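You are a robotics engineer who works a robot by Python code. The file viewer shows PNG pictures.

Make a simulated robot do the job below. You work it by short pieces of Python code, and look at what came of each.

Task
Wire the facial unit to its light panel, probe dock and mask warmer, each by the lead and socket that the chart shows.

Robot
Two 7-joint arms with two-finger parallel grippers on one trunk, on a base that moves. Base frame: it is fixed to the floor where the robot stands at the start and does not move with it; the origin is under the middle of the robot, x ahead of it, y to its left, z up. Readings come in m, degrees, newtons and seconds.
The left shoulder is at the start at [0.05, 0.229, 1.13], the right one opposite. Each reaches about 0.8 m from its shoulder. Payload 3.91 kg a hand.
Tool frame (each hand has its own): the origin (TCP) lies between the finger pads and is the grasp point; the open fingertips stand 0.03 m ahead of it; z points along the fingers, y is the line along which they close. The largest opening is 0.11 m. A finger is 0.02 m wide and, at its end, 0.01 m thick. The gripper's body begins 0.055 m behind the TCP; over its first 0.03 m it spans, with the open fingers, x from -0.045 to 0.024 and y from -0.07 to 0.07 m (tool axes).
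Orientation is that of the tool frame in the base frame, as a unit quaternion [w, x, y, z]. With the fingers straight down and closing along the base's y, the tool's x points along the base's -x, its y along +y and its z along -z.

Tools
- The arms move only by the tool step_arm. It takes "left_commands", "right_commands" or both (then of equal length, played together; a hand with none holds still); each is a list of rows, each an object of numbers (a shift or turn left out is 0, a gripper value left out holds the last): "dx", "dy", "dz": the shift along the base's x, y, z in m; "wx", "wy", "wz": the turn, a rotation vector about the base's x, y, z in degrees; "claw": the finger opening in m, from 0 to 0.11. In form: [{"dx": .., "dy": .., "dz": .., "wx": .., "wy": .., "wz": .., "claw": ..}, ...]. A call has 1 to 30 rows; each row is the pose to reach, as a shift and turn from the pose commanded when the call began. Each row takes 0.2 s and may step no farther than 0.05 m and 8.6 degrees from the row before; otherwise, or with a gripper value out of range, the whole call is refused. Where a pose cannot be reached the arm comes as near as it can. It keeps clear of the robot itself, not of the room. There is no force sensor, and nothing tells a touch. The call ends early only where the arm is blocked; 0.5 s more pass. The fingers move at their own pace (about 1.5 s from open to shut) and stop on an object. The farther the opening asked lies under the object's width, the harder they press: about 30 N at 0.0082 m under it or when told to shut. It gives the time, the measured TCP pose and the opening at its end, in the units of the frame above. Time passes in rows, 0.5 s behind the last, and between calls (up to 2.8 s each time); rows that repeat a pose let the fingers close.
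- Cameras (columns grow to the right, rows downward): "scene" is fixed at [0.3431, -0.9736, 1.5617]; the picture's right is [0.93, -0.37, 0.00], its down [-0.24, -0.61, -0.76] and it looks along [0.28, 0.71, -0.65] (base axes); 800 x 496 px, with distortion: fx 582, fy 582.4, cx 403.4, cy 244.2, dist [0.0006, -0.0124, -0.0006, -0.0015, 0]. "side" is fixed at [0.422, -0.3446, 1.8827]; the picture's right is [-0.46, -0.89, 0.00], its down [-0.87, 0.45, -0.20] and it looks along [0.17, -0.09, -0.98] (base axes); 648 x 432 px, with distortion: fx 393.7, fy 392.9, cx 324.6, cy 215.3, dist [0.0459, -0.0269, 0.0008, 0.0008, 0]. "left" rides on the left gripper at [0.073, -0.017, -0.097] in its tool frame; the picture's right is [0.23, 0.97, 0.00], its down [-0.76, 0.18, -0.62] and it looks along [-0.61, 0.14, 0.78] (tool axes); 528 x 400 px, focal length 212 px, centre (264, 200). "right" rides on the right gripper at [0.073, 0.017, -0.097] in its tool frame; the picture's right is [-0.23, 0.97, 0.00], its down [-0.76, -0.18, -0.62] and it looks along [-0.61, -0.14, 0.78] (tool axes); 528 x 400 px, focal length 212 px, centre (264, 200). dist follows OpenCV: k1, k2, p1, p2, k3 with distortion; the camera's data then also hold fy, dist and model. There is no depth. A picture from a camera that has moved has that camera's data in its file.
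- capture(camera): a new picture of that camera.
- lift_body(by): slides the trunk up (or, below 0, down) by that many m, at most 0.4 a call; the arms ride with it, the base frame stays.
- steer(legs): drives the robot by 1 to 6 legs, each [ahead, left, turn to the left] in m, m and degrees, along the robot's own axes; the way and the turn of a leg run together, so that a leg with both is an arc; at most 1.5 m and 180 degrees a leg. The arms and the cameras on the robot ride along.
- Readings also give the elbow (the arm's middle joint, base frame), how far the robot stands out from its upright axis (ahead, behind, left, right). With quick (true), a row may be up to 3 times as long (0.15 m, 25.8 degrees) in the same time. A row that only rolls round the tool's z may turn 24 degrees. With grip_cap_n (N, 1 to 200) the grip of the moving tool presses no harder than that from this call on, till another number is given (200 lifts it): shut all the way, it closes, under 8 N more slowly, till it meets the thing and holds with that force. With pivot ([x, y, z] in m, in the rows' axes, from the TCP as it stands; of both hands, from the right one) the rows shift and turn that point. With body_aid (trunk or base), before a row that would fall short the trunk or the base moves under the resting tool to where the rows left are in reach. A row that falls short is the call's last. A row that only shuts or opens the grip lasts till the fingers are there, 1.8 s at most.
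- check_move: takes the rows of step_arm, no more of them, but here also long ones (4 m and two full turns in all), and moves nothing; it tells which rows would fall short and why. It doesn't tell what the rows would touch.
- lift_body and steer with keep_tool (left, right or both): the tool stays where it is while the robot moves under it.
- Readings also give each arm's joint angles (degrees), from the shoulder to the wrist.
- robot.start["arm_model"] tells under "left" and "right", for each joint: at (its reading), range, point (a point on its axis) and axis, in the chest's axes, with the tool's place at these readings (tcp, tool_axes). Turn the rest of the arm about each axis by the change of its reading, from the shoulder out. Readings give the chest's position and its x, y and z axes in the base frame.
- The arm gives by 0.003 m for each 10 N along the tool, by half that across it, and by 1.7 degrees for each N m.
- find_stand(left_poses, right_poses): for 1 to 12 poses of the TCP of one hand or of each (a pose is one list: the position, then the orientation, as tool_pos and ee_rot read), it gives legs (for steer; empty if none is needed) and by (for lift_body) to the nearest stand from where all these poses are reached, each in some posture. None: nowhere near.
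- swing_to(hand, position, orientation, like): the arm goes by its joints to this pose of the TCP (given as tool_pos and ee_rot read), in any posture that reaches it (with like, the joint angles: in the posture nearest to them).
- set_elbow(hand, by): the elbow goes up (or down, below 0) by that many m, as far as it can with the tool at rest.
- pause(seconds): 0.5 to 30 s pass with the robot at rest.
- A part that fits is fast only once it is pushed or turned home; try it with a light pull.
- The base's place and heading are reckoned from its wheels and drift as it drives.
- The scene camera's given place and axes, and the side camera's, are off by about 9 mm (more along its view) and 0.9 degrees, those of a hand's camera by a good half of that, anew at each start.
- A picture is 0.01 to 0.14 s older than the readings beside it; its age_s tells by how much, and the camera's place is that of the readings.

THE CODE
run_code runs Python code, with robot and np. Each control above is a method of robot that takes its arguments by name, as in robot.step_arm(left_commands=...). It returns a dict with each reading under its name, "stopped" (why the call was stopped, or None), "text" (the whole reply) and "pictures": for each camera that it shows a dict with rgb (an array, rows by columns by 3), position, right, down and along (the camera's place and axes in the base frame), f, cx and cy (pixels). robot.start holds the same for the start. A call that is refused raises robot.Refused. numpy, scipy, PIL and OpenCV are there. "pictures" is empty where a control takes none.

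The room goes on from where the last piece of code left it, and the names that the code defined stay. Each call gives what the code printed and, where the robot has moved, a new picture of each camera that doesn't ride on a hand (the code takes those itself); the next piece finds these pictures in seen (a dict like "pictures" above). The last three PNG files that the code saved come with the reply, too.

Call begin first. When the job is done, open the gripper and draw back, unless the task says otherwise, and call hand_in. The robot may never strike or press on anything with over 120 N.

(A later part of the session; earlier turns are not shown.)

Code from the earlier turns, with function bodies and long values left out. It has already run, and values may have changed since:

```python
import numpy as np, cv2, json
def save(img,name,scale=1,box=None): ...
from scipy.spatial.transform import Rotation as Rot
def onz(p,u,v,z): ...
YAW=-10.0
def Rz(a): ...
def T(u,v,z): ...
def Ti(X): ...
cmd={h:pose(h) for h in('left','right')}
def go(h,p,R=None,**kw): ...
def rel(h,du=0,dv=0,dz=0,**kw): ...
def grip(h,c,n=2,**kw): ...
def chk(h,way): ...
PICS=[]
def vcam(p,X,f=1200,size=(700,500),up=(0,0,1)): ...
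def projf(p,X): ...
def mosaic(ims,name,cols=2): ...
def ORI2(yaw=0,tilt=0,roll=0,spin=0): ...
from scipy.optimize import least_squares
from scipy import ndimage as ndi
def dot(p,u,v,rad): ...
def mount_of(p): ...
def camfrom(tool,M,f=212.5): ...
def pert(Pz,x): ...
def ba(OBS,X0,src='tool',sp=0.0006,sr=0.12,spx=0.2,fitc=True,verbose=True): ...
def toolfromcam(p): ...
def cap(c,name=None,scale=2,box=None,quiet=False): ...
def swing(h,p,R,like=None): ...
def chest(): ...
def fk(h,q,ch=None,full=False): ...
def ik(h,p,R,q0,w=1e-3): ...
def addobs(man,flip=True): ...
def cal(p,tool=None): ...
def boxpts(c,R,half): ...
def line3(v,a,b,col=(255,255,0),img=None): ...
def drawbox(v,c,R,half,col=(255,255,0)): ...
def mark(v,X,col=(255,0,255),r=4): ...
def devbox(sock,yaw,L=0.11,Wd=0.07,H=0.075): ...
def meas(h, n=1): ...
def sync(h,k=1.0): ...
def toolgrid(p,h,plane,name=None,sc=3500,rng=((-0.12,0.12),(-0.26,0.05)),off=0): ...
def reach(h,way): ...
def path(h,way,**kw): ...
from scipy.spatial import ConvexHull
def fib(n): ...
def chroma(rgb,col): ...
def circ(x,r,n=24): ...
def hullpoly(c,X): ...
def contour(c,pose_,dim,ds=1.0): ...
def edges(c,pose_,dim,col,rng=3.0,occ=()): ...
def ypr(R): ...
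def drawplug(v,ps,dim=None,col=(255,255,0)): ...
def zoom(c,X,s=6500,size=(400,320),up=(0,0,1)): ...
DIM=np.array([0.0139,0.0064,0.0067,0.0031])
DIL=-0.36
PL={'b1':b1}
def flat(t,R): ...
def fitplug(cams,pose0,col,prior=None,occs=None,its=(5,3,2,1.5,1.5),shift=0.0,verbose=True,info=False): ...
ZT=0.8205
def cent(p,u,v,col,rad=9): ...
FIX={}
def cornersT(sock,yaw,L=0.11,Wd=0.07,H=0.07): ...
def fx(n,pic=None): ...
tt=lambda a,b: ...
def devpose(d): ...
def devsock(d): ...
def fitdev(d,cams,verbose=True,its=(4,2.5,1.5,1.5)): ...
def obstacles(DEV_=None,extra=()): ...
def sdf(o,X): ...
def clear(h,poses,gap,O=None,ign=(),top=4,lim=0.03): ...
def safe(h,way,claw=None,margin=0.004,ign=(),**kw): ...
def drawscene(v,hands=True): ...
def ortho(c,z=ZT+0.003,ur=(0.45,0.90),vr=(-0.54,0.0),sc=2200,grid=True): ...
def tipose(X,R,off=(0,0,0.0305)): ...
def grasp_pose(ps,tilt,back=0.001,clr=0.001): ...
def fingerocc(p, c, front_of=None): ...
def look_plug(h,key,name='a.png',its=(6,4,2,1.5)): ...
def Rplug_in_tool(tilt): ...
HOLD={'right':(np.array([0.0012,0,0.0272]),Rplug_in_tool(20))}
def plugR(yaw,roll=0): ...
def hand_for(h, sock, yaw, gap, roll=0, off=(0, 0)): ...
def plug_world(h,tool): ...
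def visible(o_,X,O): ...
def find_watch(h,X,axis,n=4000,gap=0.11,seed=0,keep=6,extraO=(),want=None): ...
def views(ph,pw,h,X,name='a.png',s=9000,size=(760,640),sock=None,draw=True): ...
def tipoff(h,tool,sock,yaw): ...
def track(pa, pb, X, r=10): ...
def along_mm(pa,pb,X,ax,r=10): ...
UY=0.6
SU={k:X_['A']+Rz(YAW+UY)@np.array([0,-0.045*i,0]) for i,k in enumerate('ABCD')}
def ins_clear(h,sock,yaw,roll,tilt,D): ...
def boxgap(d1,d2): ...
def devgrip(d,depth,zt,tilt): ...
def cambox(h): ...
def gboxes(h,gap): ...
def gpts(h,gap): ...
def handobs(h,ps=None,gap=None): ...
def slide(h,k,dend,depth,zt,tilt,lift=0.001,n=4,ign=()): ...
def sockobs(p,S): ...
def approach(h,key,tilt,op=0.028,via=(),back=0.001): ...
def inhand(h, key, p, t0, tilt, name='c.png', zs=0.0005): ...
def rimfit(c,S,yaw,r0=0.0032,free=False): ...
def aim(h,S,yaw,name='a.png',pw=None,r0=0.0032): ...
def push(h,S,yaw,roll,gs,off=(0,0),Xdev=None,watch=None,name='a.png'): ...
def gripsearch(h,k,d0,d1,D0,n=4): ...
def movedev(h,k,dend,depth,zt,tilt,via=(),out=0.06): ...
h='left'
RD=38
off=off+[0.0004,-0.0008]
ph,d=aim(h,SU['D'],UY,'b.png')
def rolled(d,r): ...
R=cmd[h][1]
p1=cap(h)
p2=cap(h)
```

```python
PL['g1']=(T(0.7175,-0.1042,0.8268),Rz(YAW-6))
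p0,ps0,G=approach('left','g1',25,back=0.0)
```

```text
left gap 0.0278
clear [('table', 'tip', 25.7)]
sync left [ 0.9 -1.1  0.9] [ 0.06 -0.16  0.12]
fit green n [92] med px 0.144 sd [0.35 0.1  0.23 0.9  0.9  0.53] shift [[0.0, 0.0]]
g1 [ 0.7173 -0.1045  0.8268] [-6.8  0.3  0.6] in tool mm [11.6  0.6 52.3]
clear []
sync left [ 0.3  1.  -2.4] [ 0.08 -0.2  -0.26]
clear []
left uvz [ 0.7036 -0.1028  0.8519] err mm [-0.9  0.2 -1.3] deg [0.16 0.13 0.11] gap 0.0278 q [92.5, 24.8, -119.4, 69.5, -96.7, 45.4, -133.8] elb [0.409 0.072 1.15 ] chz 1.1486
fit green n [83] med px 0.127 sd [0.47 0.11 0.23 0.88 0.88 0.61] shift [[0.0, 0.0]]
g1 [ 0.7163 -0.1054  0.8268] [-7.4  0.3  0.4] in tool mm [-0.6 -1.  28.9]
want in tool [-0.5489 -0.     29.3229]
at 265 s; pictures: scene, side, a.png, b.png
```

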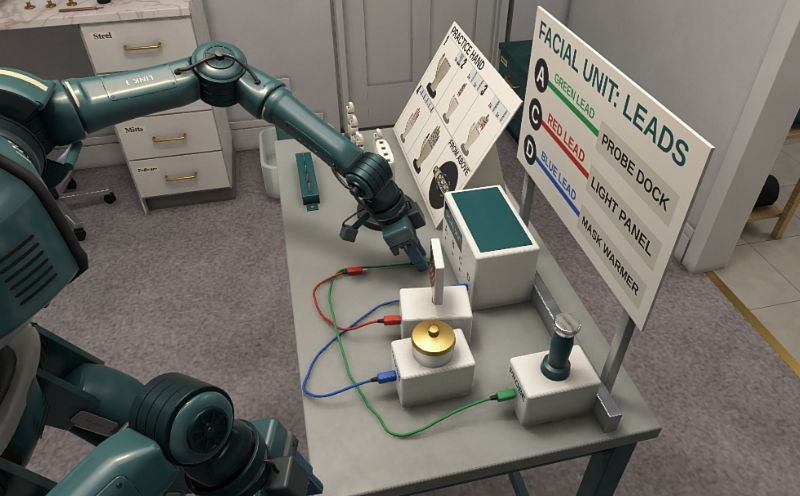

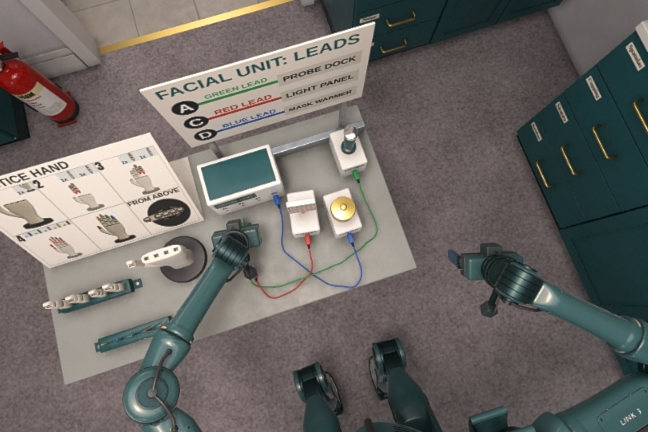

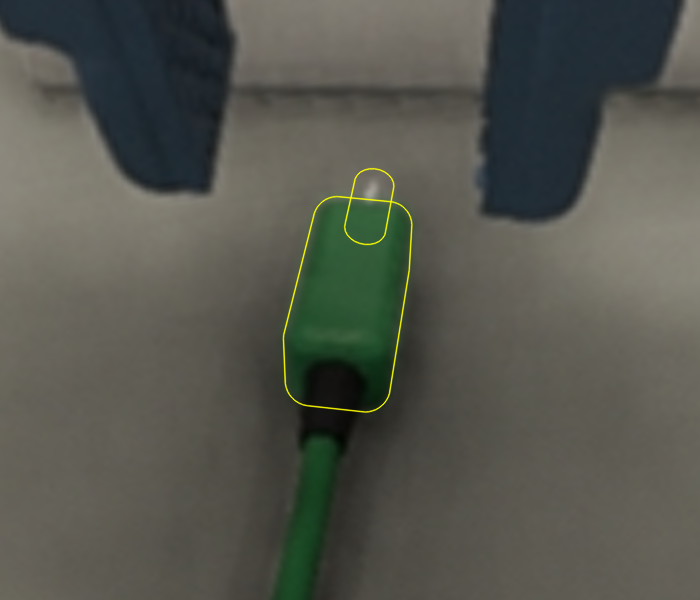

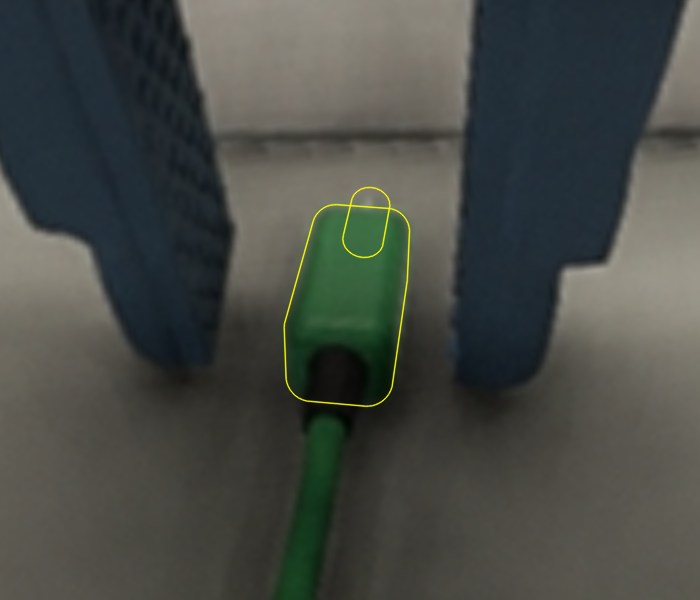

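```python
rel(h,du=0.0005,dv=-0.0008,dz=-0.001,quiet=True)
p0,ps0=look_plug(h,'g1','b.png')
t0=p0['avg'][1].T@(ps0[0]-p0['avg'][0]);t0[1]=0.0002
grip(h,0.0);rel(h,dz=0.02,step=0.008,quiet=True)
HOLD[h]=(t0,Rplug_in_tool(25));S=SU['A'];RL=0
safe(h,[hand_for(h,S,UY,0.02,RL)],step=0.008,astep=3);sync(h)
ph=cap(h);tl,Rl=inhand(h,'g1',ph,t0,25);tl[1]=0.0002;HOLD[h]=(tl,Rplug_in_tool(25))
def servo(h,S,roll,gs=(0.014,0.0115,0.0095),yaw=None):
    yaw=UY if yaw is None else yaw;off=np.zeros(2)
    for i,g in enumerate(gs):
        go(h,*hand_for(h,S,yaw,g,roll,off),step=0.004,hold=2,quiet=True)
        ph,d=aim(h,S,yaw,'a.png');e=rolled(d,roll);print('   rolled',e)
        if i<len(gs)-1:
            c_,s_=np.cos(np.radians(roll)),np.sin(np.radians(roll));k=np.clip(e*[0.8,0.6],-2,2)*1e-3;off=off-np.array([k[0]*c_+k[1]*s_,-k[0]*s_+k[1]*c_])
    return off,e
off,e=servo(h,S,RL)
```

```text
fit green n [81] med px 0.163 sd [0.49 0.11 0.23 0.9  0.89 0.64] shift [[0.0, 0.0]]
g1 [ 0.7176 -0.1044  0.8268] [-7.3  0.3  0.6] in tool mm [-1.1  0.1 28.8]
left gap 0.0121
clear [('table', 'tip', 22.1)]
left uvz [ 0.7118 -0.078   0.8831] err mm [0.8 2.3 1.4] deg [0.   0.33 0.24] gap 0.0121 q [95.6, 26.7, -119.0, 70.2, -96.2, 49.6, -128.7] elb [0.402 0.085 1.166] chz 1.1486
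sync left [-0.1  2.2  0.8] [-0.01  0.27  0.2 ]
pic 203 left
fit green n [83] med px 0.252 sd [0.74 0.11 0.48 0.42 0.88 0.28] shift [[0.0, 0.0]]
in hand [-1.1427  0.6158 28.7416] [ 0.0157 -0.1486  0.0029]
tip rel. seen socket (along,left,up) [-14.24  -1.42  -1.04] rim n 29 | by readings [-14.24  -1.07  -0.61] | by cmd [-14.   0.   0.]
   rolled [-1.42 -1.04]
tip rel. seen socket (along,left,up) [-11.85  -0.07   0.89] rim n 26 | by readings [-11.85  -0.24   1.16] | by cmd [-11.5    1.14   0.62]
   rolled [-0.07  0.89]
tip rel. seen socket (along,left,up) [-10.33   0.02   0.87] rim n 26 | by readings [-10.33   0.3    0.92] | by cmd [-9.5   1.19  0.09]
   rolled [0.02 0.87]
at 271 s; pictures: scene, side, b.png, c.png, a.png
```

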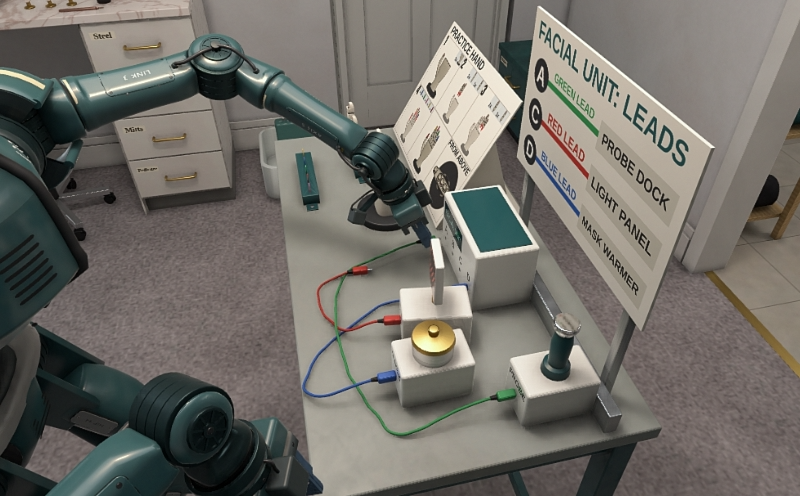

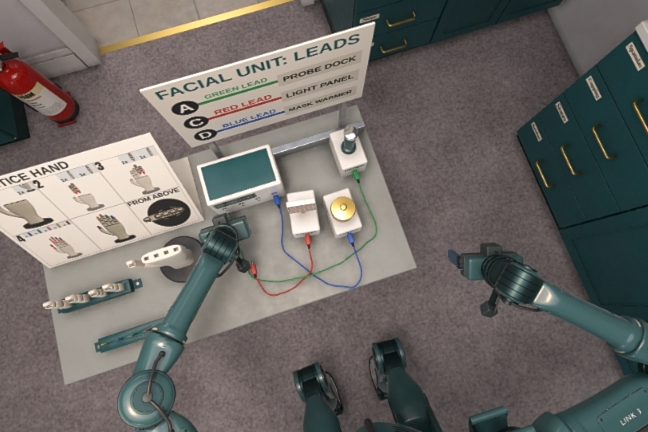

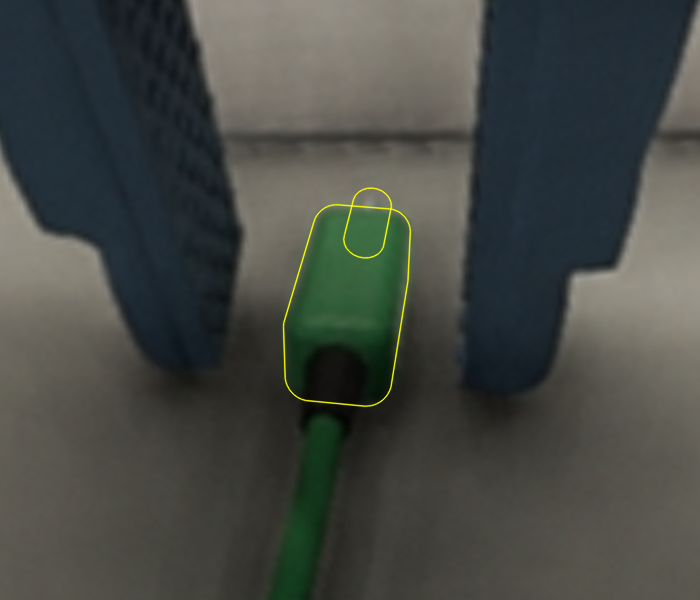

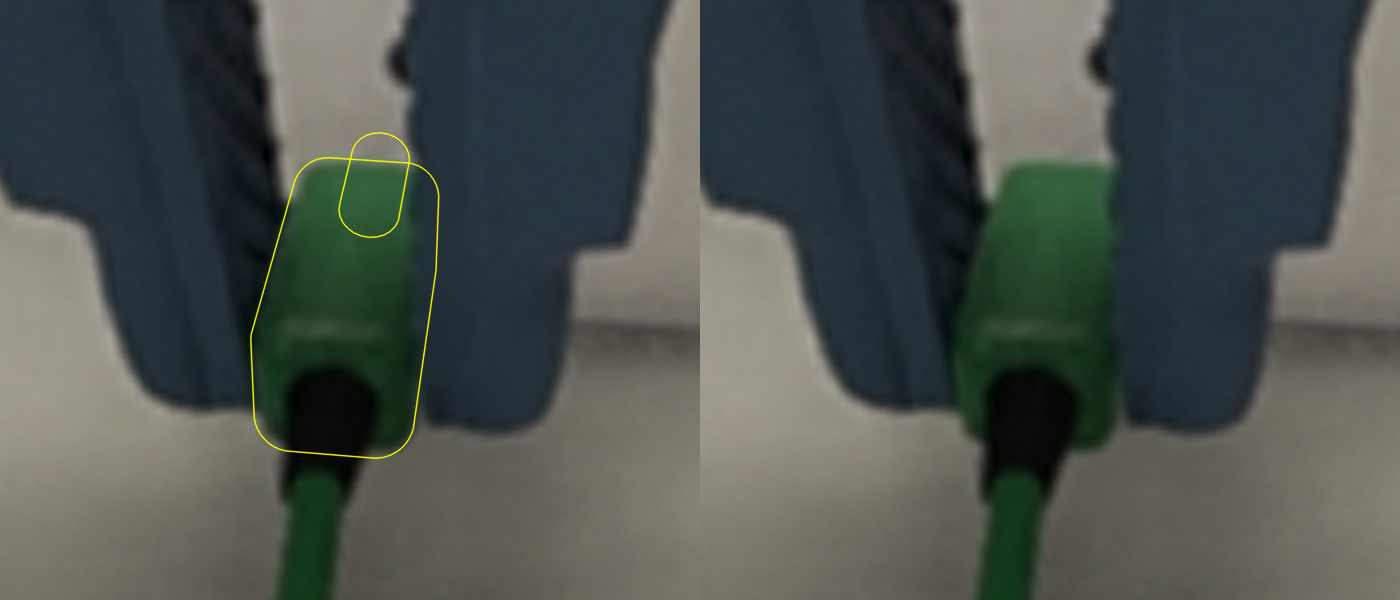

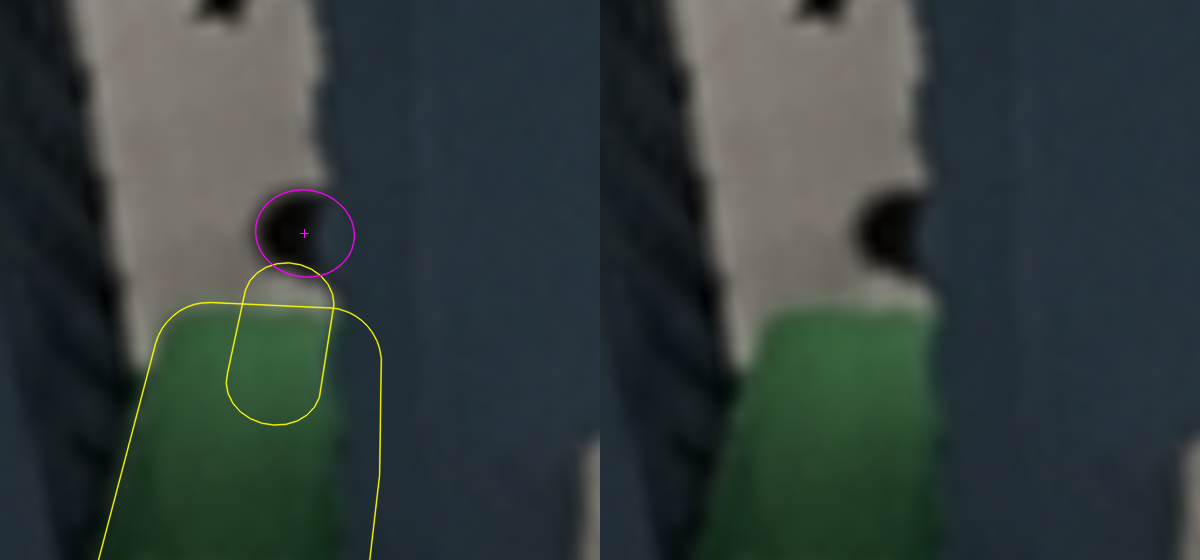

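```python
off=off+[0,-0.0008]
push(h,S,UY,RL,(0.006,0.003,0.0,-0.003,-0.006),off,T(0.77,-0.24,0.95))
```

```text
6.0 tip by readings [-5.53  0.5  -0.14] device moved (-0.01, 0.0, 1.0) gap 0.0121
3.0 tip by readings [-2.58 -0.5  -0.89] device moved (-0.01, 0.0, 1.0) gap 0.0121
0.0 tip by readings [-0.05 -0.8  -0.66] device moved (-0.02, -0.01, 1.0) gap 0.0121
-3.0 tip by readings [ 1.01 -0.76 -0.1 ] device moved (-0.0, 0.0, 1.0) gap 0.0121
-6.0 tip by readings [ 3.94 -0.44 -0.55] device moved (-0.01, -0.03, 1.0) gap 0.0121
at 275 s; pictures: scene, side, a.png
```

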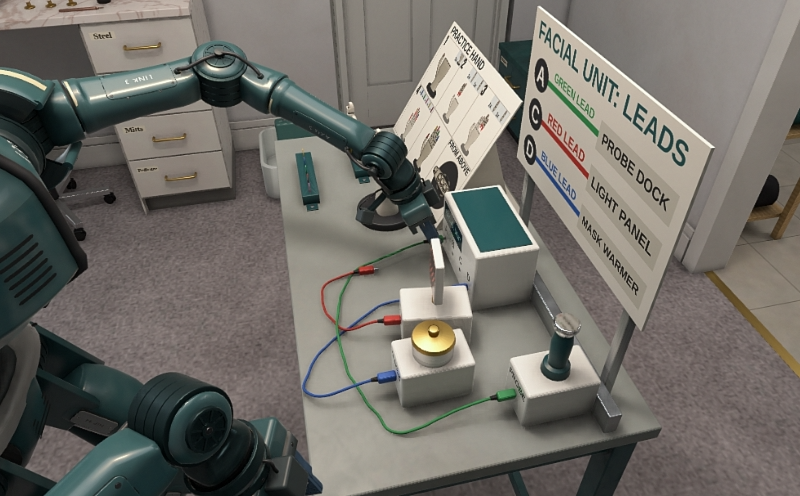

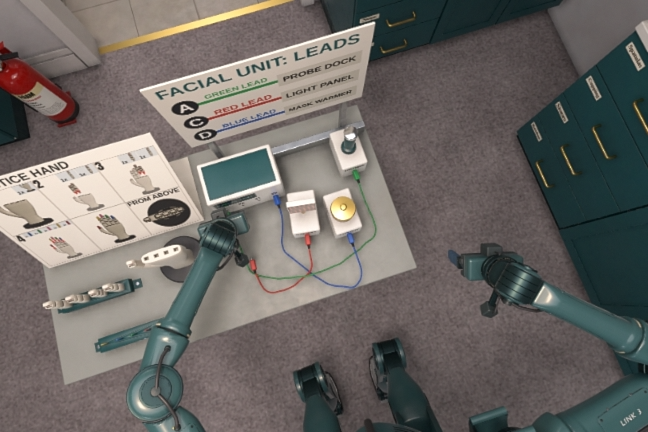

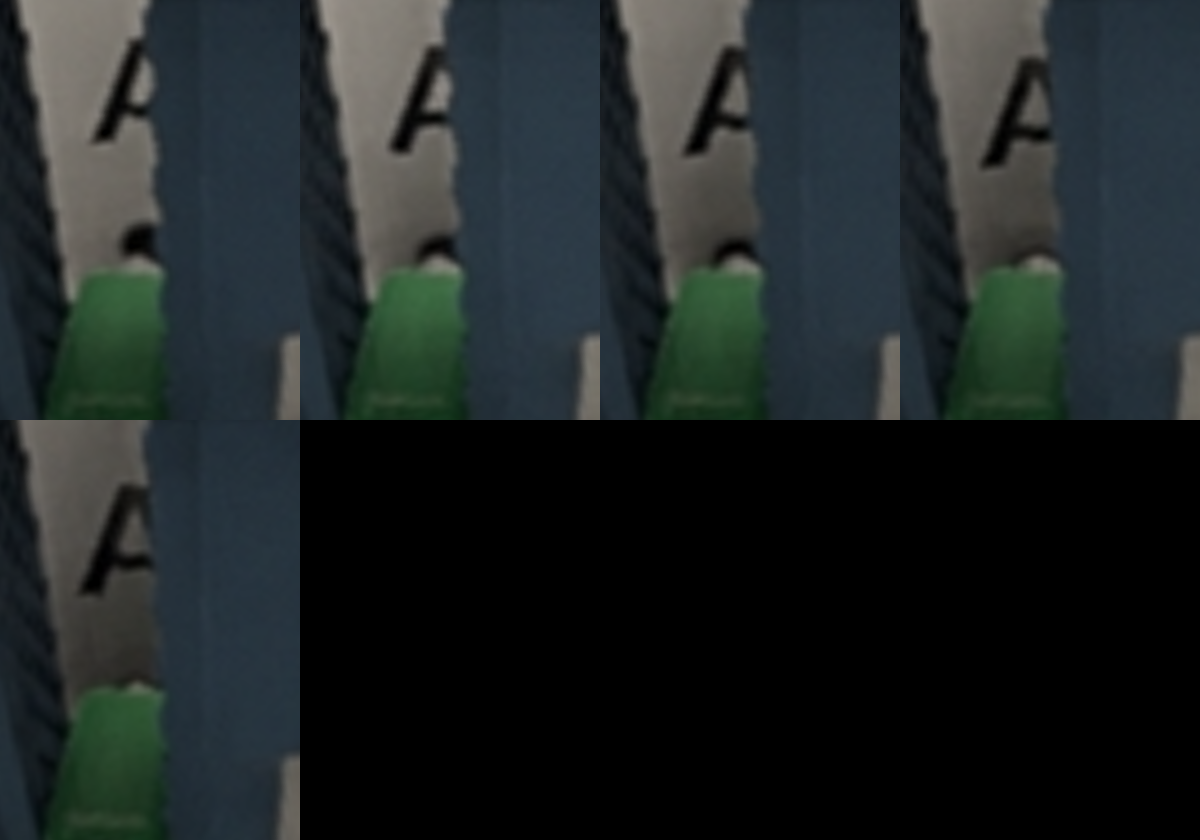

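```python
push(h,S,UY,RL,(-0.008,-0.010,-0.012,-0.014,-0.0155,-0.0078,-0.0095),off,T(0.77,-0.24,0.95))
```

```text
-8.0 tip by readings [ 4.28  0.12 -0.41] device moved (-0.01, -0.0, 1.0) gap 0.0121
-10.0 tip by readings [ 5.5  -0.61 -1.21] device moved (-0.02, 0.01, 1.0) gap 0.0121
-12.0 tip by readings [ 8.71 -0.73 -0.6 ] device moved (-0.0, 0.0, 1.0) gap 0.0121
-14.0 tip by readings [ 9.63 -0.98 -0.97] device moved (-0.04, -0.01, 1.0) gap 0.0121
-15.5 tip by readings [ 9.49 -0.94 -0.91] device moved (-0.02, 0.01, 1.0) gap 0.0121
-7.8 tip by readings [ 9.66 -1.17 -0.18] device moved (0.0, 0.02, 1.0) gap 0.0121
-9.5 tip by readings [ 9.65 -1.16 -0.15] device moved (-0.01, -0.01, 1.0) gap 0.0121
at 279 s; pictures: scene, side, a.png
```

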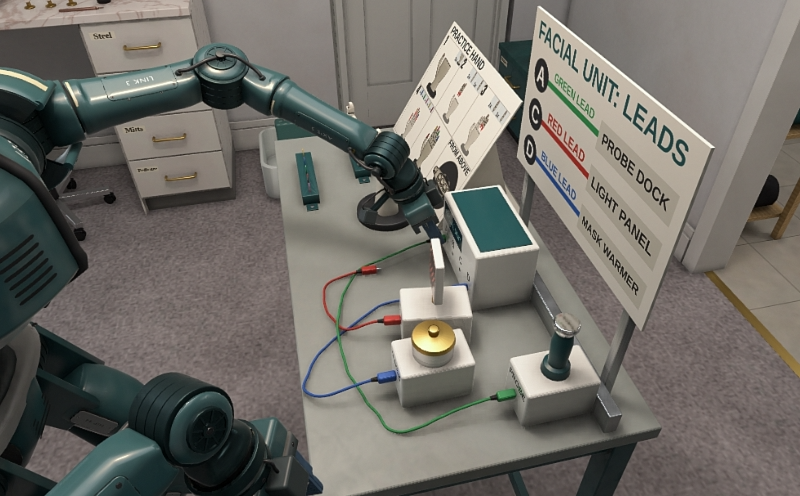

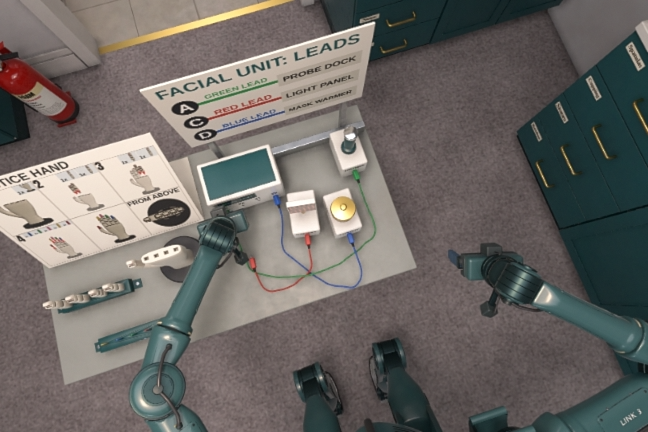

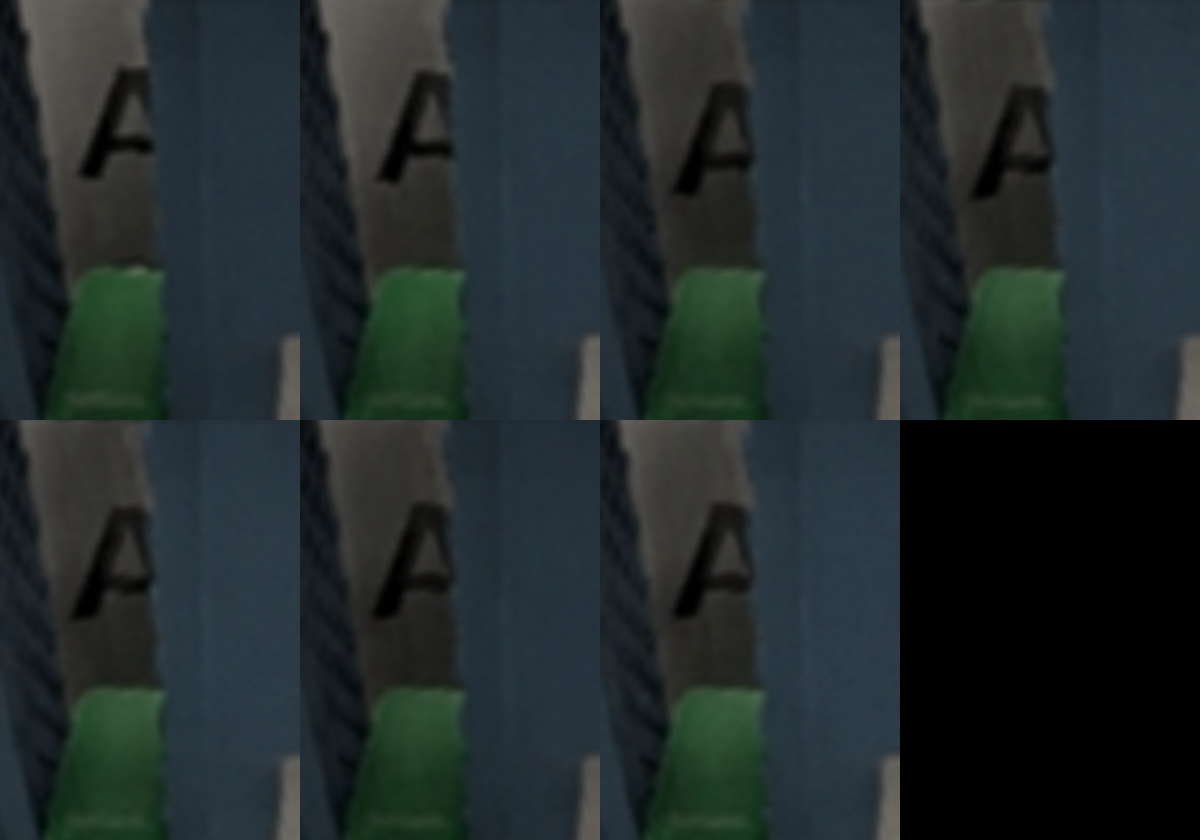

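```python
grip(h,0.028)
R=cmd[h][1];safe(h,[(cmd[h][0]-R[:,2]*0.045,R)],step=0.01,margin=0.0,quiet=True)
pA=cap(h)
safe(h,[(T(0.63,-0.10,0.92),ORI2(0,15))],claw=0.08,quiet=True);p1=cap(h)
safe(h,[(T(0.60,-0.105,0.89),ORI2(0,10))],quiet=True);p2=cap(h)
X=onz(FIX['side'],253,264,0.827);print(Ti(X))
ps=fitplug([cal(p1),cal(p2)],(X,Rz(YAW+3)),'red',shift=0.8,prior=lambda t,R:np.array(flat(t,R))*0.3,its=(10,8,5,3,2,1.5));print(Ti(ps[0]),ypr(ps[1]))
ims=[]
for p in(p1,p2):
    v=zoom(cal(p),ps[0],6000,(600,600));drawplug(v,ps);ims.append(v['rgb'])
mosaic(ims,'a.png');save(ortho(cal(p1),ur=(0.48,0.78),vr=(-0.32,-0.02),sc=3000),'b.png')
```

```text
left gap 0.028
clear [('unit', 'tip', 8.4)]
pic 233 left
clear []
pic 234 left
clear []
pic 235 left
[ 0.6112 -0.1048  0.827 ]
fit red n [102, 86] med px 0.071 sd [0.88 0.43 1.48 1.44 2.55 0.48] shift [[-0.3, 0.1], [0.3, -0.0]]
[ 0.6152 -0.1039  0.8274] [-0.9  0.7  0.8]
at 283 s; pictures: scene, side, a.png, b.png
```

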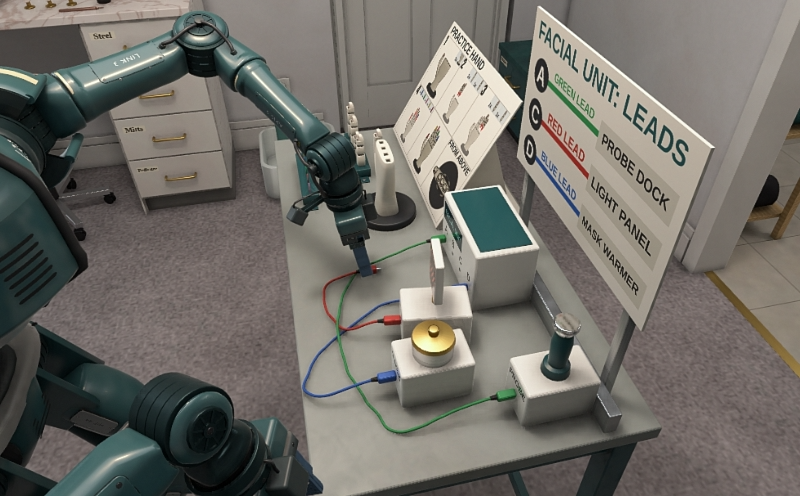

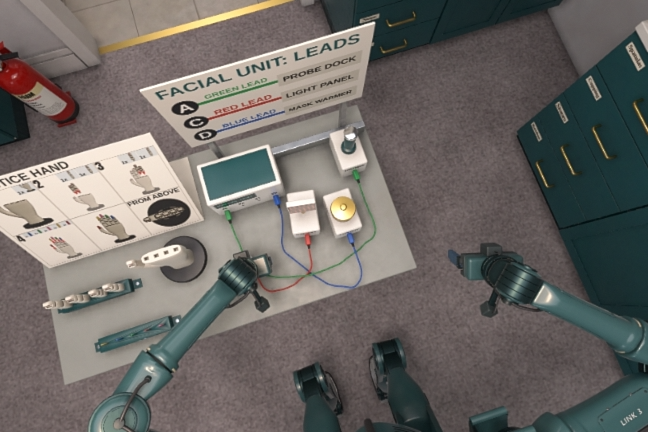

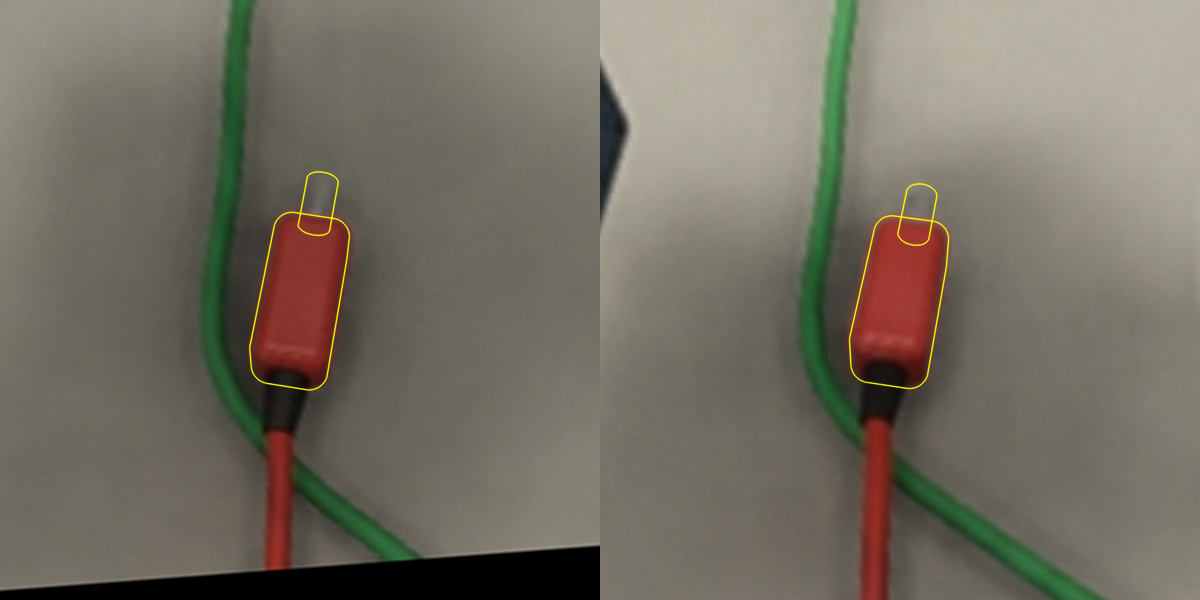

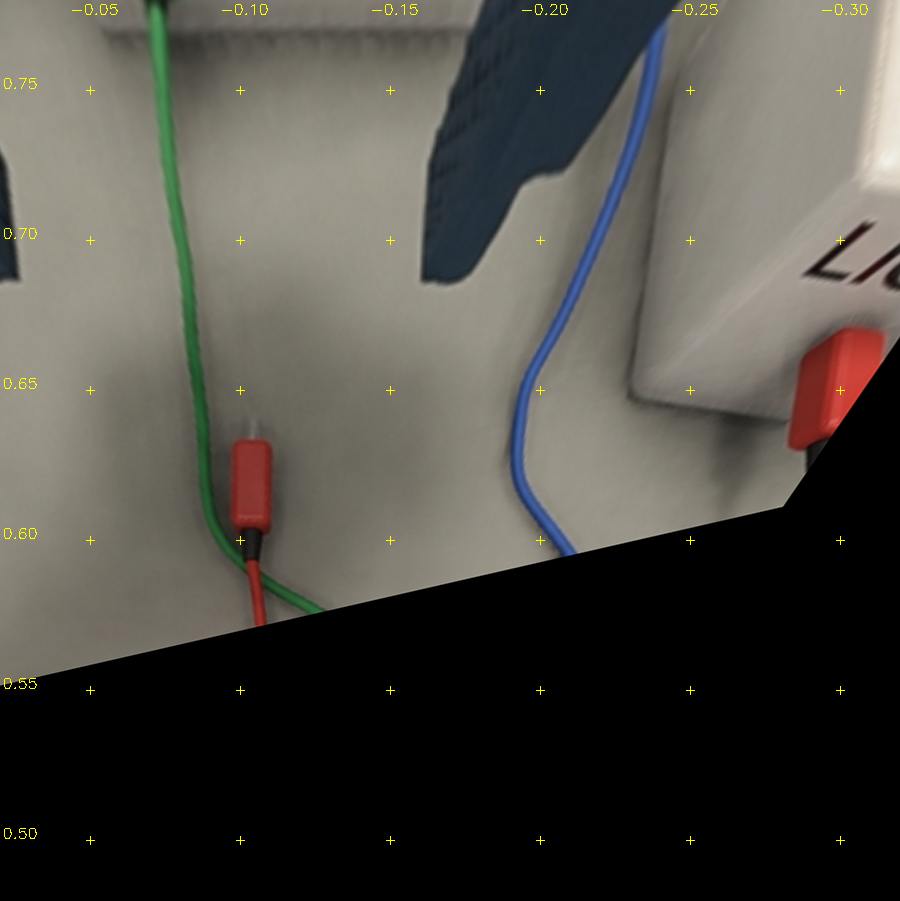

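```python
PL['r1']=ps;R=ORI2(-1,5);Xg=ps[0]+T(0.002,0,0);Xg[2]=ZT+0.0062
grip(h,0.022)
safe(h,[tipose(Xg+[0,0,0.015],R)],ign=('table',),quiet=True);sync(h)
safe(h,[tipose(Xg,R)],ign=('table',),step=0.005)
p=cap(h);save(zoom(cal(p),ps[0],7000,(600,600))['rgb'],'b.png')
grip(h,0.0,grip_cap_n=15)
Xe=T(0.64,-0.143,ZT+0.0062);Re=ORI2(-3,5)
safe(h,[tipose(Xg+[0,0,0.003],R),tipose(Xe+[0,0,0.003],Re),tipose(Xe,Re)],ign=('table',),step=0.006)
grip(h,0.028,grip_cap_n=200)
rel(h,dz=0.03,step=0.01,quiet=True)
PL['r1']=(T(0.638,-0.143,0.8268),Rz(YAW-3));p,ps=look_plug(h,'r1');PL['r1']=ps
```

```text
left gap 0.0225
clear []
sync left [ 0.3 -1.2 -0.3] [ 0.06 -0.08 -0.12]
clear []
left uvz [ 0.6154 -0.1032  0.857 ] err mm [ 0.9  0.6 -0.1] deg [ 0.04 -0.18 -0.15] gap 0.0225 q [94.9, 28.2, -117.6, 79.5, -84.7, 62.8, -130.9] elb [0.403 0.087 1.164] chz 1.1486
pic 237 left
left gap 0.0122
clear []
left uvz [ 0.6378 -0.1433  0.8566] err mm [ 0.4 -0.5 -0.5] deg [-0.13  0.15 -0.1 ] gap 0.0122 q [92.5, 20.4, -115.1, 69.8, -82.5, 64.7, -134.8] elb [0.411 0.048 1.154] chz 1.1487
left gap 0.0282
fit red n [93] med px 0.134 sd [0.22 0.09 0.23 0.93 0.96 0.61] shift [[0.0, 0.0]]
r1 [ 0.6379 -0.141   0.8268] [-11.7   0.1   0.7] in tool mm [ 5.3  1.2 59.6]
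at 292 s; pictures: scene, side, b.png, a.png
```

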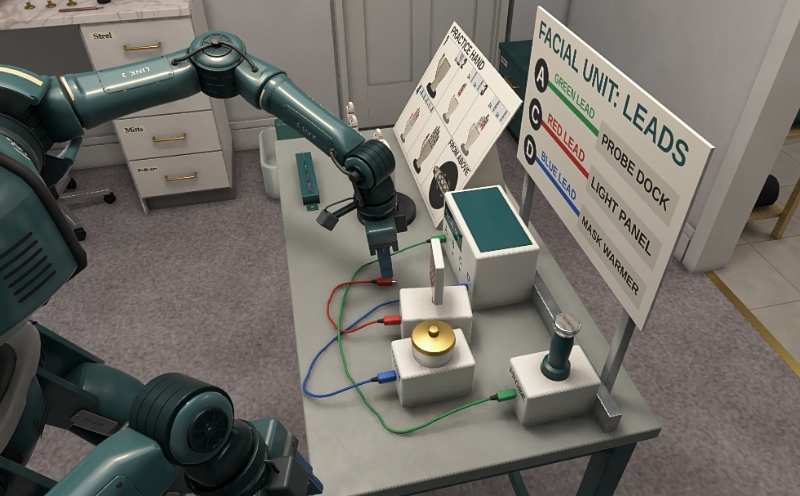

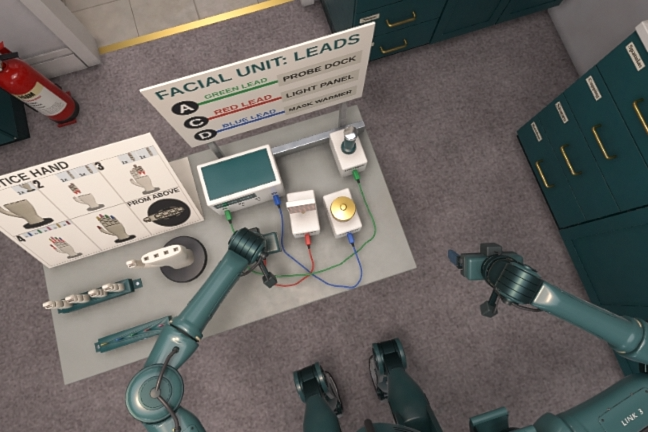

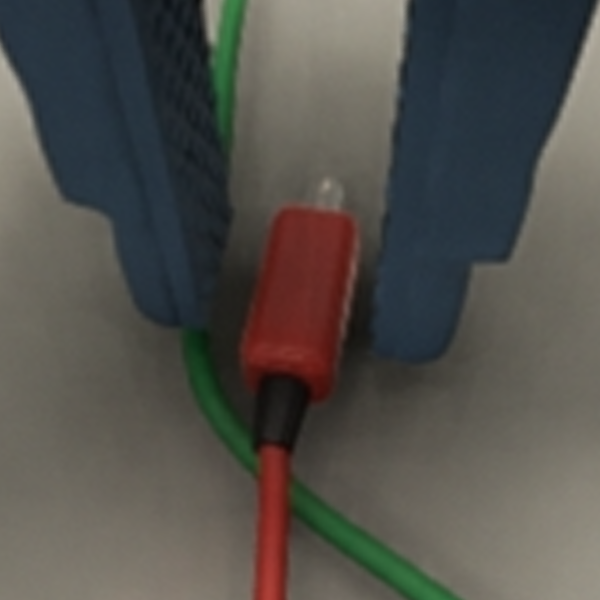

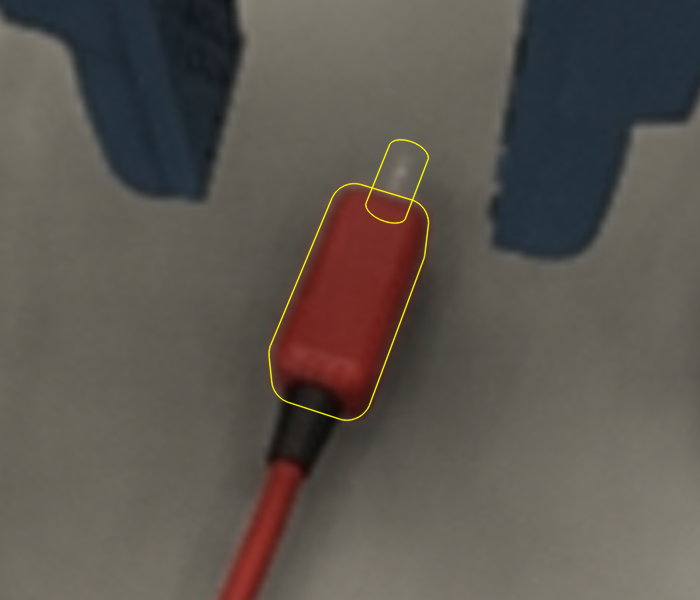

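```python
p0,ps0,G=approach(h,'r1',25,back=0.0005)
if p0['avg'][1].T.dot(ps0[0]-p0['avg'][0])[2]>0.0292:
    rel(h,dz=-0.001,quiet=True);p0,ps0=look_plug(h,'r1','b.png')
t0=p0['avg'][1].T@(ps0[0]-p0['avg'][0]);t0[1]=0.0002
grip(h,0.0);rel(h,dz=0.015,step=0.008,quiet=True)
HOLD[h]=(t0,Rplug_in_tool(25));S=SU['C'];RL=10
safe(h,[hand_for(h,S,UY,0.05,RL,(0.008,-0.003))],step=0.006,astep=3)
```

```text
clear [('table', 'tip', 25.7)]
sync left [0.4 0.6 0. ] [-0.25 -0.1  -0.  ]
fit red n [94] med px 0.108 sd [0.31 0.12 0.23 0.9  0.84 0.53] shift [[0.0, 0.0]]
r1 [ 0.6376 -0.1413  0.8268] [-11.5  -0.1   0.1] in tool mm [11.1 -0.8 51.6]
clear []
sync left [-0.2 -0.1 -0. ] [ 0.25 -0.14 -0.18]
clear []
left uvz [ 0.625  -0.1389  0.8524] err mm [-0.4 -0.1 -0.8] deg [-0.01  0.2   0.25] gap 0.0282 q [95.7, 29.2, -121.8, 91.6, -110.5, 46.8, -116.2] elb [0.397 0.094 1.168] chz 1.1517
fit red n [94] med px 0.155 sd [0.38 0.13 0.23 0.9  0.79 0.55] shift [[0.0, 0.0]]
r1 [ 0.6368 -0.1408  0.8268] [-11.8  -0.3   0.3] in tool mm [-0.8  0.1 28.9]
want in tool [-0.0888 -0.     29.1264]
left gap 0.012
clear [('table', 'tip', 16.7)]
left uvz [ 0.6829 -0.1582  0.8773] err mm [ 0.8 -0.1 -1.2] deg [-0.03 -0.02 -0.13] gap 0.012 q [95.2, 24.6, -117.2, 77.8, -98.3, 44.7, -116.3] elb [0.411 0.071 1.16 ] chz 1.1441
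at 300 s; pictures: scene, side, a.png, b.png
```

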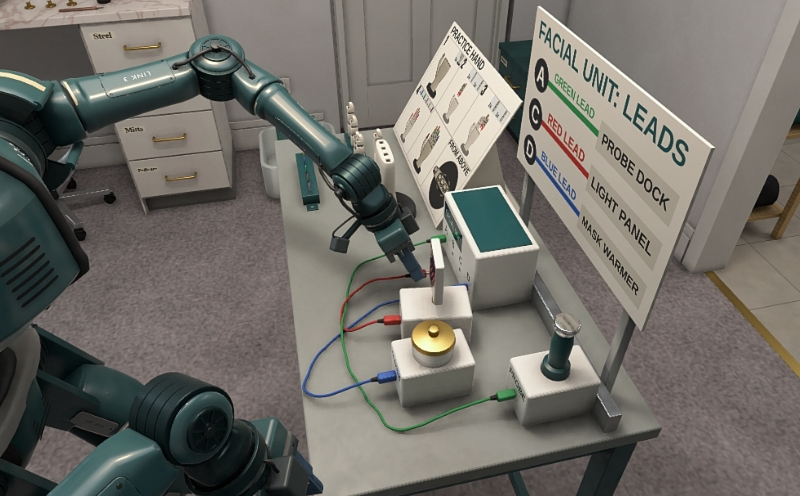

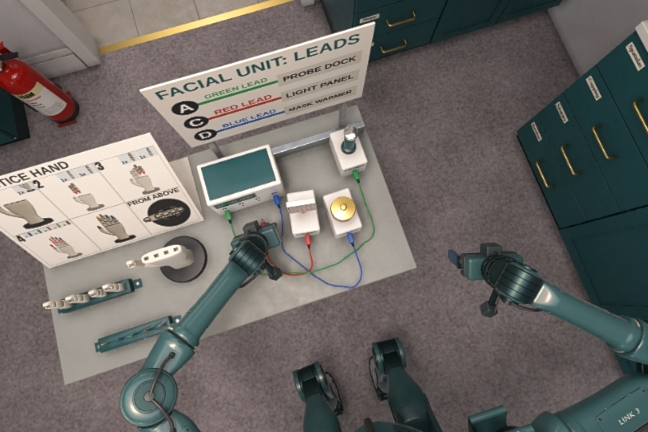

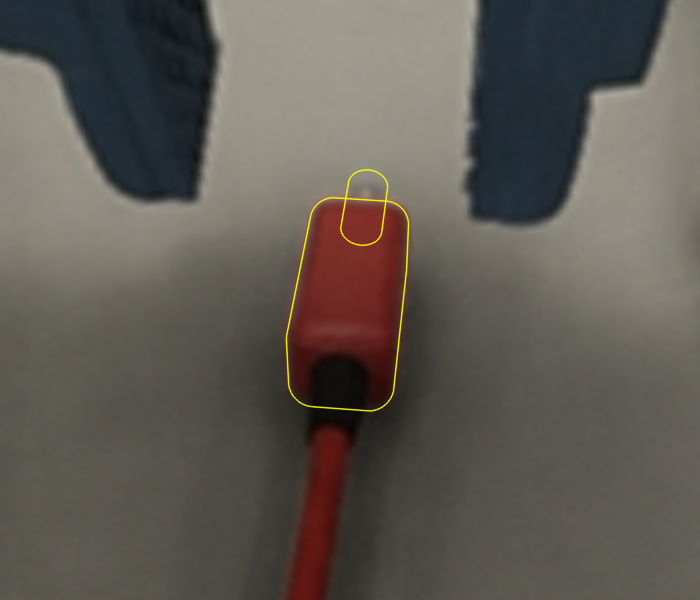

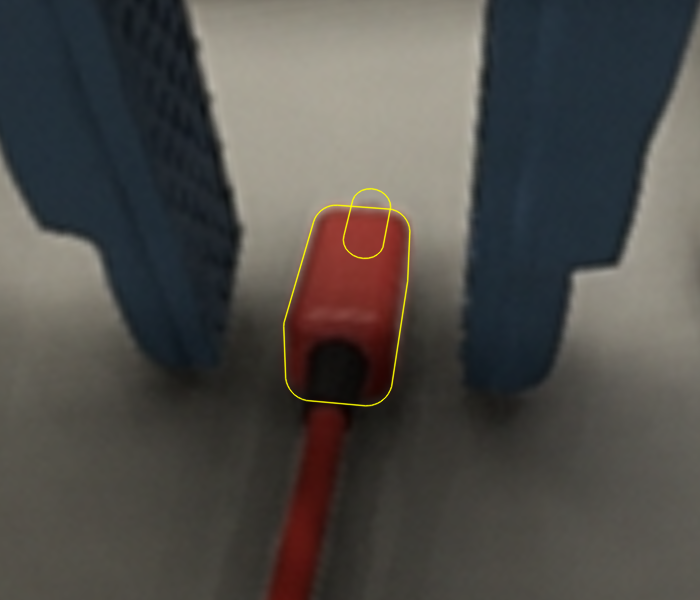

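```python
REL=np.array([0.0042,0.0030,0.0112,0.0020])   # base radius, end radius, length, cord radius
def conecont(c,ps,rel_):
    t,R=ps;n=72;th=np.arange(n)*2*np.pi/n;U=np.stack([np.cos(th),np.sin(th)],1)
    W=np.vstack([np.column_stack([np.zeros(n),U,np.zeros(n)]),np.column_stack([np.ones(n),U,np.zeros(n)])])  # s, cy, cz, kind
    def P3(W,r_): 
        rad=np.where(W[:,3]>0,r_[3],r_[0]+(r_[1]-r_[0])*W[:,0]);return np.column_stack([-DIM[0]-W[:,0]*r_[2],rad*W[:,1],rad*W[:,2]])
    uv=projf(c,t+P3(W,rel_)@R.T);hv=ConvexHull(uv).vertices;Q=uv[hv];Ls=np.linalg.norm(np.roll(Q,-1,0)-Q,axis=1);cum=np.concatenate([[0],np.cumsum(Ls)])
    ss=np.arange(0,cum[-1],0.7);k=np.searchsorted(cum,ss,side='right')-1;f=((ss-cum[k])/Ls[k])[:,None];Wc=W[hv[k]]*(1-f)+W[hv[(k+1)%len(hv)]]*f
    pt=projf(c,t+P3(Wc,rel_)@R.T);tg=np.roll(pt,-1,0)-np.roll(pt,1,0);tg/=np.linalg.norm(tg,axis=1)[:,None];nn=np.stack([tg[:,1],-tg[:,0]],1)
    if np.mean(np.sum(nn*(pt-pt.mean(0)),1))<0:nn=-nn
    ok=Wc[:,0]<0.85;Wc,pt,nn=Wc[ok],pt[ok],nn[ok]
    Wk=np.column_stack([np.ones(n),U,np.ones(n)]);pk=projf(c,t+P3(Wk,rel_)@R.T);tg=np.roll(pk,-1,0)-np.roll(pk,1,0);tg/=np.linalg.norm(tg,axis=1)[:,None];nk=np.stack([tg[:,1],-tg[:,0]],1)
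    if np.mean(np.sum(nk*(pk-pk.mean(0)),1))<0:nk=-nk
    fw=projf(c,t)[0]-pk.mean(0);fw/=np.linalg.norm(fw);sel=np.where(nk@fw>0.75)[0][::3]
    return np.vstack([Wc,Wk[sel]]),np.vstack([pt,pk[sel]]),np.vstack([nn,-nk[sel]]),P3
def reledges(c,ps,rel_,col,rng):
    W,pt,n,P3=conecont(c,ps,rel_);g=c['rgb'][...,{'red':0,'green':1,'blue':2}[col]].astype(np.float32);dd=np.arange(-rng-2,rng+2.01,0.25)
    xy=pt[:,None]+n[:,None]*dd[None,:,None];pr=ndi.map_coordinates(g,[xy[...,1],xy[...,0]],order=3,mode='nearest');keep=[];E=[]
    for j in range(len(pt)):
        gr=np.gradient(ndi.gaussian_filter1d(pr[j],1.5));gr[np.abs(dd)>rng]=-1;m=int(np.argmax(gr));lo=pr[j,max(m-6,0)];hi=pr[j,min(m+6,len(dd)-1)]
        if hi-lo<12: continue
        seg=np.clip((hi-pr[j,max(m-6,0):m+7])/(hi-lo),0,1);keep.append(j);E.append(pt[j]+n[j]*(dd[max(m-6,0)]+0.25*(seg.sum()-0.5)))
    return W[keep],np.array(E).reshape(-1,2),n[keep],P3
def fitplug2(cams,ps,col,prior=None,occs=None,shift=0.0,fitrel=False,its=(2.5,1.5,1.5)):
    global REL
    nc=len(cams);shift=np.broadcast_to(shift,(nc,));SCL=np.array([1e-3]*3+[1e-2]*3);rel_=REL.copy()
    for rng in its:
        ed=[edges(c,ps,DIM,col,rng,() if occs is None else occs[k]) for k,c in enumerate(cams)];e2=[reledges(c,ps,rel_,col,rng) for c in cams]
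        def res(x):
            t,R=pert(ps,x[:6]*SCL);r=[];r_=rel_+(x[-4:]*1e-3 if fitrel else 0)
            for k,c in enumerate(cams):
                sh=x[6+3*k:8+3*k]*shift[k];sg,sp,E,n=ed[k]
                if len(E): r.append((np.sum((projf(c,t+(sg*(DIM[:3]-DIM[3])+sp*DIM[3])@R.T)+sh-E)*n,1)+DIL+0.3*x[8+3*k])/0.3)
                W,E,n,P3=e2[k]
                if len(E): r.append(np.sum((projf(c,t+P3(W,r_)@R.T)+sh-E)*n,1)/0.3)
            e=np.concatenate(r);r=[0.4*np.sign(e)*np.sqrt(2.25*np.log1p(e*e/2.25)),x[6:],x[:6]*0.02]
            if prior: r.append(np.atleast_1d(prior(t,R)))
            return np.concatenate(r)
        so=least_squares(res,np.zeros(6+3*nc+4));ps=pert(ps,so.x[:6]*SCL)
        if fitrel: rel_=rel_+so.x[-4:]*1e-3
    return ps,rel_,np.sqrt(np.diag(np.linalg.inv(so.jac.T@so.jac)))[:6]*[1,1,1,.57,.57,.57]
tight=lambda t,R:np.array(flat(t,R))*[1,4,4]
rl=[]
for col,uv,yw,vs in(('blue',(0.6228,-0.1682),18,[4,5,6,17,13,8,10,1]),('red',(0.5931,-0.2438),6.2,[1,7,8,10,13,17,9]),('green',(0.7173,-0.1043),-6.6,[2,3,4,14,15,16])):
    ps_,r_,sd_=fitplug2([cal(i) for i in vs],(T(*uv,0.8268),Rz(YAW+yw)),col,tight,shift=0.5,fitrel=True);print(col,r_*1e3,Ti(ps_[0]),ypr(ps_[1]));rl.append(r_)
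REL=np.mean(rl,0)
def inhand2(h,col,p,t0,tilt,draw=True):
    c=cal(p);tool=p['avg'];R0_=Rplug_in_tool(tilt);upv=R0_[:,2]
    def prior(t,R):
        tl=tool[1].T@(t-tool[0]);w=Rot.from_matrix(R0_.T@tool[1].T@R).as_rotvec(degrees=True)
        return [(tl-t0)@upv/0.0005,(tl[1]-0.0002)/0.0002,w[0]/0.4,w[1]/8.0,w[2]/0.3]
    fo=[o for o in handobs(h,tool,p['gap']) if 'tip' in o[0]][0];occ=[hullpoly(c,boxpts(*fo[2:]))]
    ps,_,sd_=fitplug2([c],(tool[0]+tool[1]@t0,tool[1]@R0_),col,prior,occs=[occ])
    tl=tool[1].T@(ps[0]-tool[0]);Rl=tool[1].T@ps[1];w=Rot.from_matrix(R0_.T@Rl).as_rotvec(degrees=True);print(p['id'],col,'t',tl*1e3,'nose-down deg',round(w[1],2),'sd',np.round(sd_,2))
    v=zoom(c,ps[0],12000,(500,560));drawplug(v,ps);W,pt,n,P3=conecont(c,ps,REL)
    for q in projf(v,ps[0]+P3(W,REL)@ps[1].T): cv2.circle(v['rgb'],tuple(int(round(a)) for a in q),1,(0,255,255),-1)
    return tl,Rl,v['rgb']
ph=cap(h);ims=[]
for col,p,t_,tilt in(('red',PICS[124],[0.0007,0.0002,0.0275],20),('blue',PICS[166],[0.0004,0.0002,0.0276],25),('green',PICS[203],[-0.0011,0.0002,0.0288],25),('red',ph,t0,25)):
    tl,Rl,im=inhand2(h,col,p,np.array(t_),tilt);ims.append(im)
mosaic(ims,'a.png',4)
```

```text
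blue [3.8804 2.6273 9.9713 1.333 ] [ 0.6228 -0.1683  0.8269] [17.9 -0.1  0. ]
red [ 3.8228  2.7248 10.1101  1.6513] [ 0.5933 -0.2439  0.8266] [ 6.1  0.  -0. ]
green [ 3.8076  2.6881 10.0244  1.6292] [ 0.7175 -0.1044  0.8267] [-6.3  0.1  0.1]
pic 243 left
124 red t [ 0.6479  0.4075 27.6232] nose-down deg -0.03 sd [0.53 0.09 0.45 0.4  0.63 0.24]
166 blue t [ 0.0689  0.2176 28.128 ] nose-down deg -0.15 sd [0.58 0.32 0.38 0.4  0.5  0.4 ]
203 green t [-1.1338  0.3329 28.8994] nose-down deg 0.4 sd [0.64 0.1  0.44 0.4  0.6  0.25]
243 red t [-1.2467  0.4102 29.0984] nose-down deg 2.09 sd [0.63 0.15 0.44 0.4  0.62 0.27]
at 300 s; pictures: a.png
```

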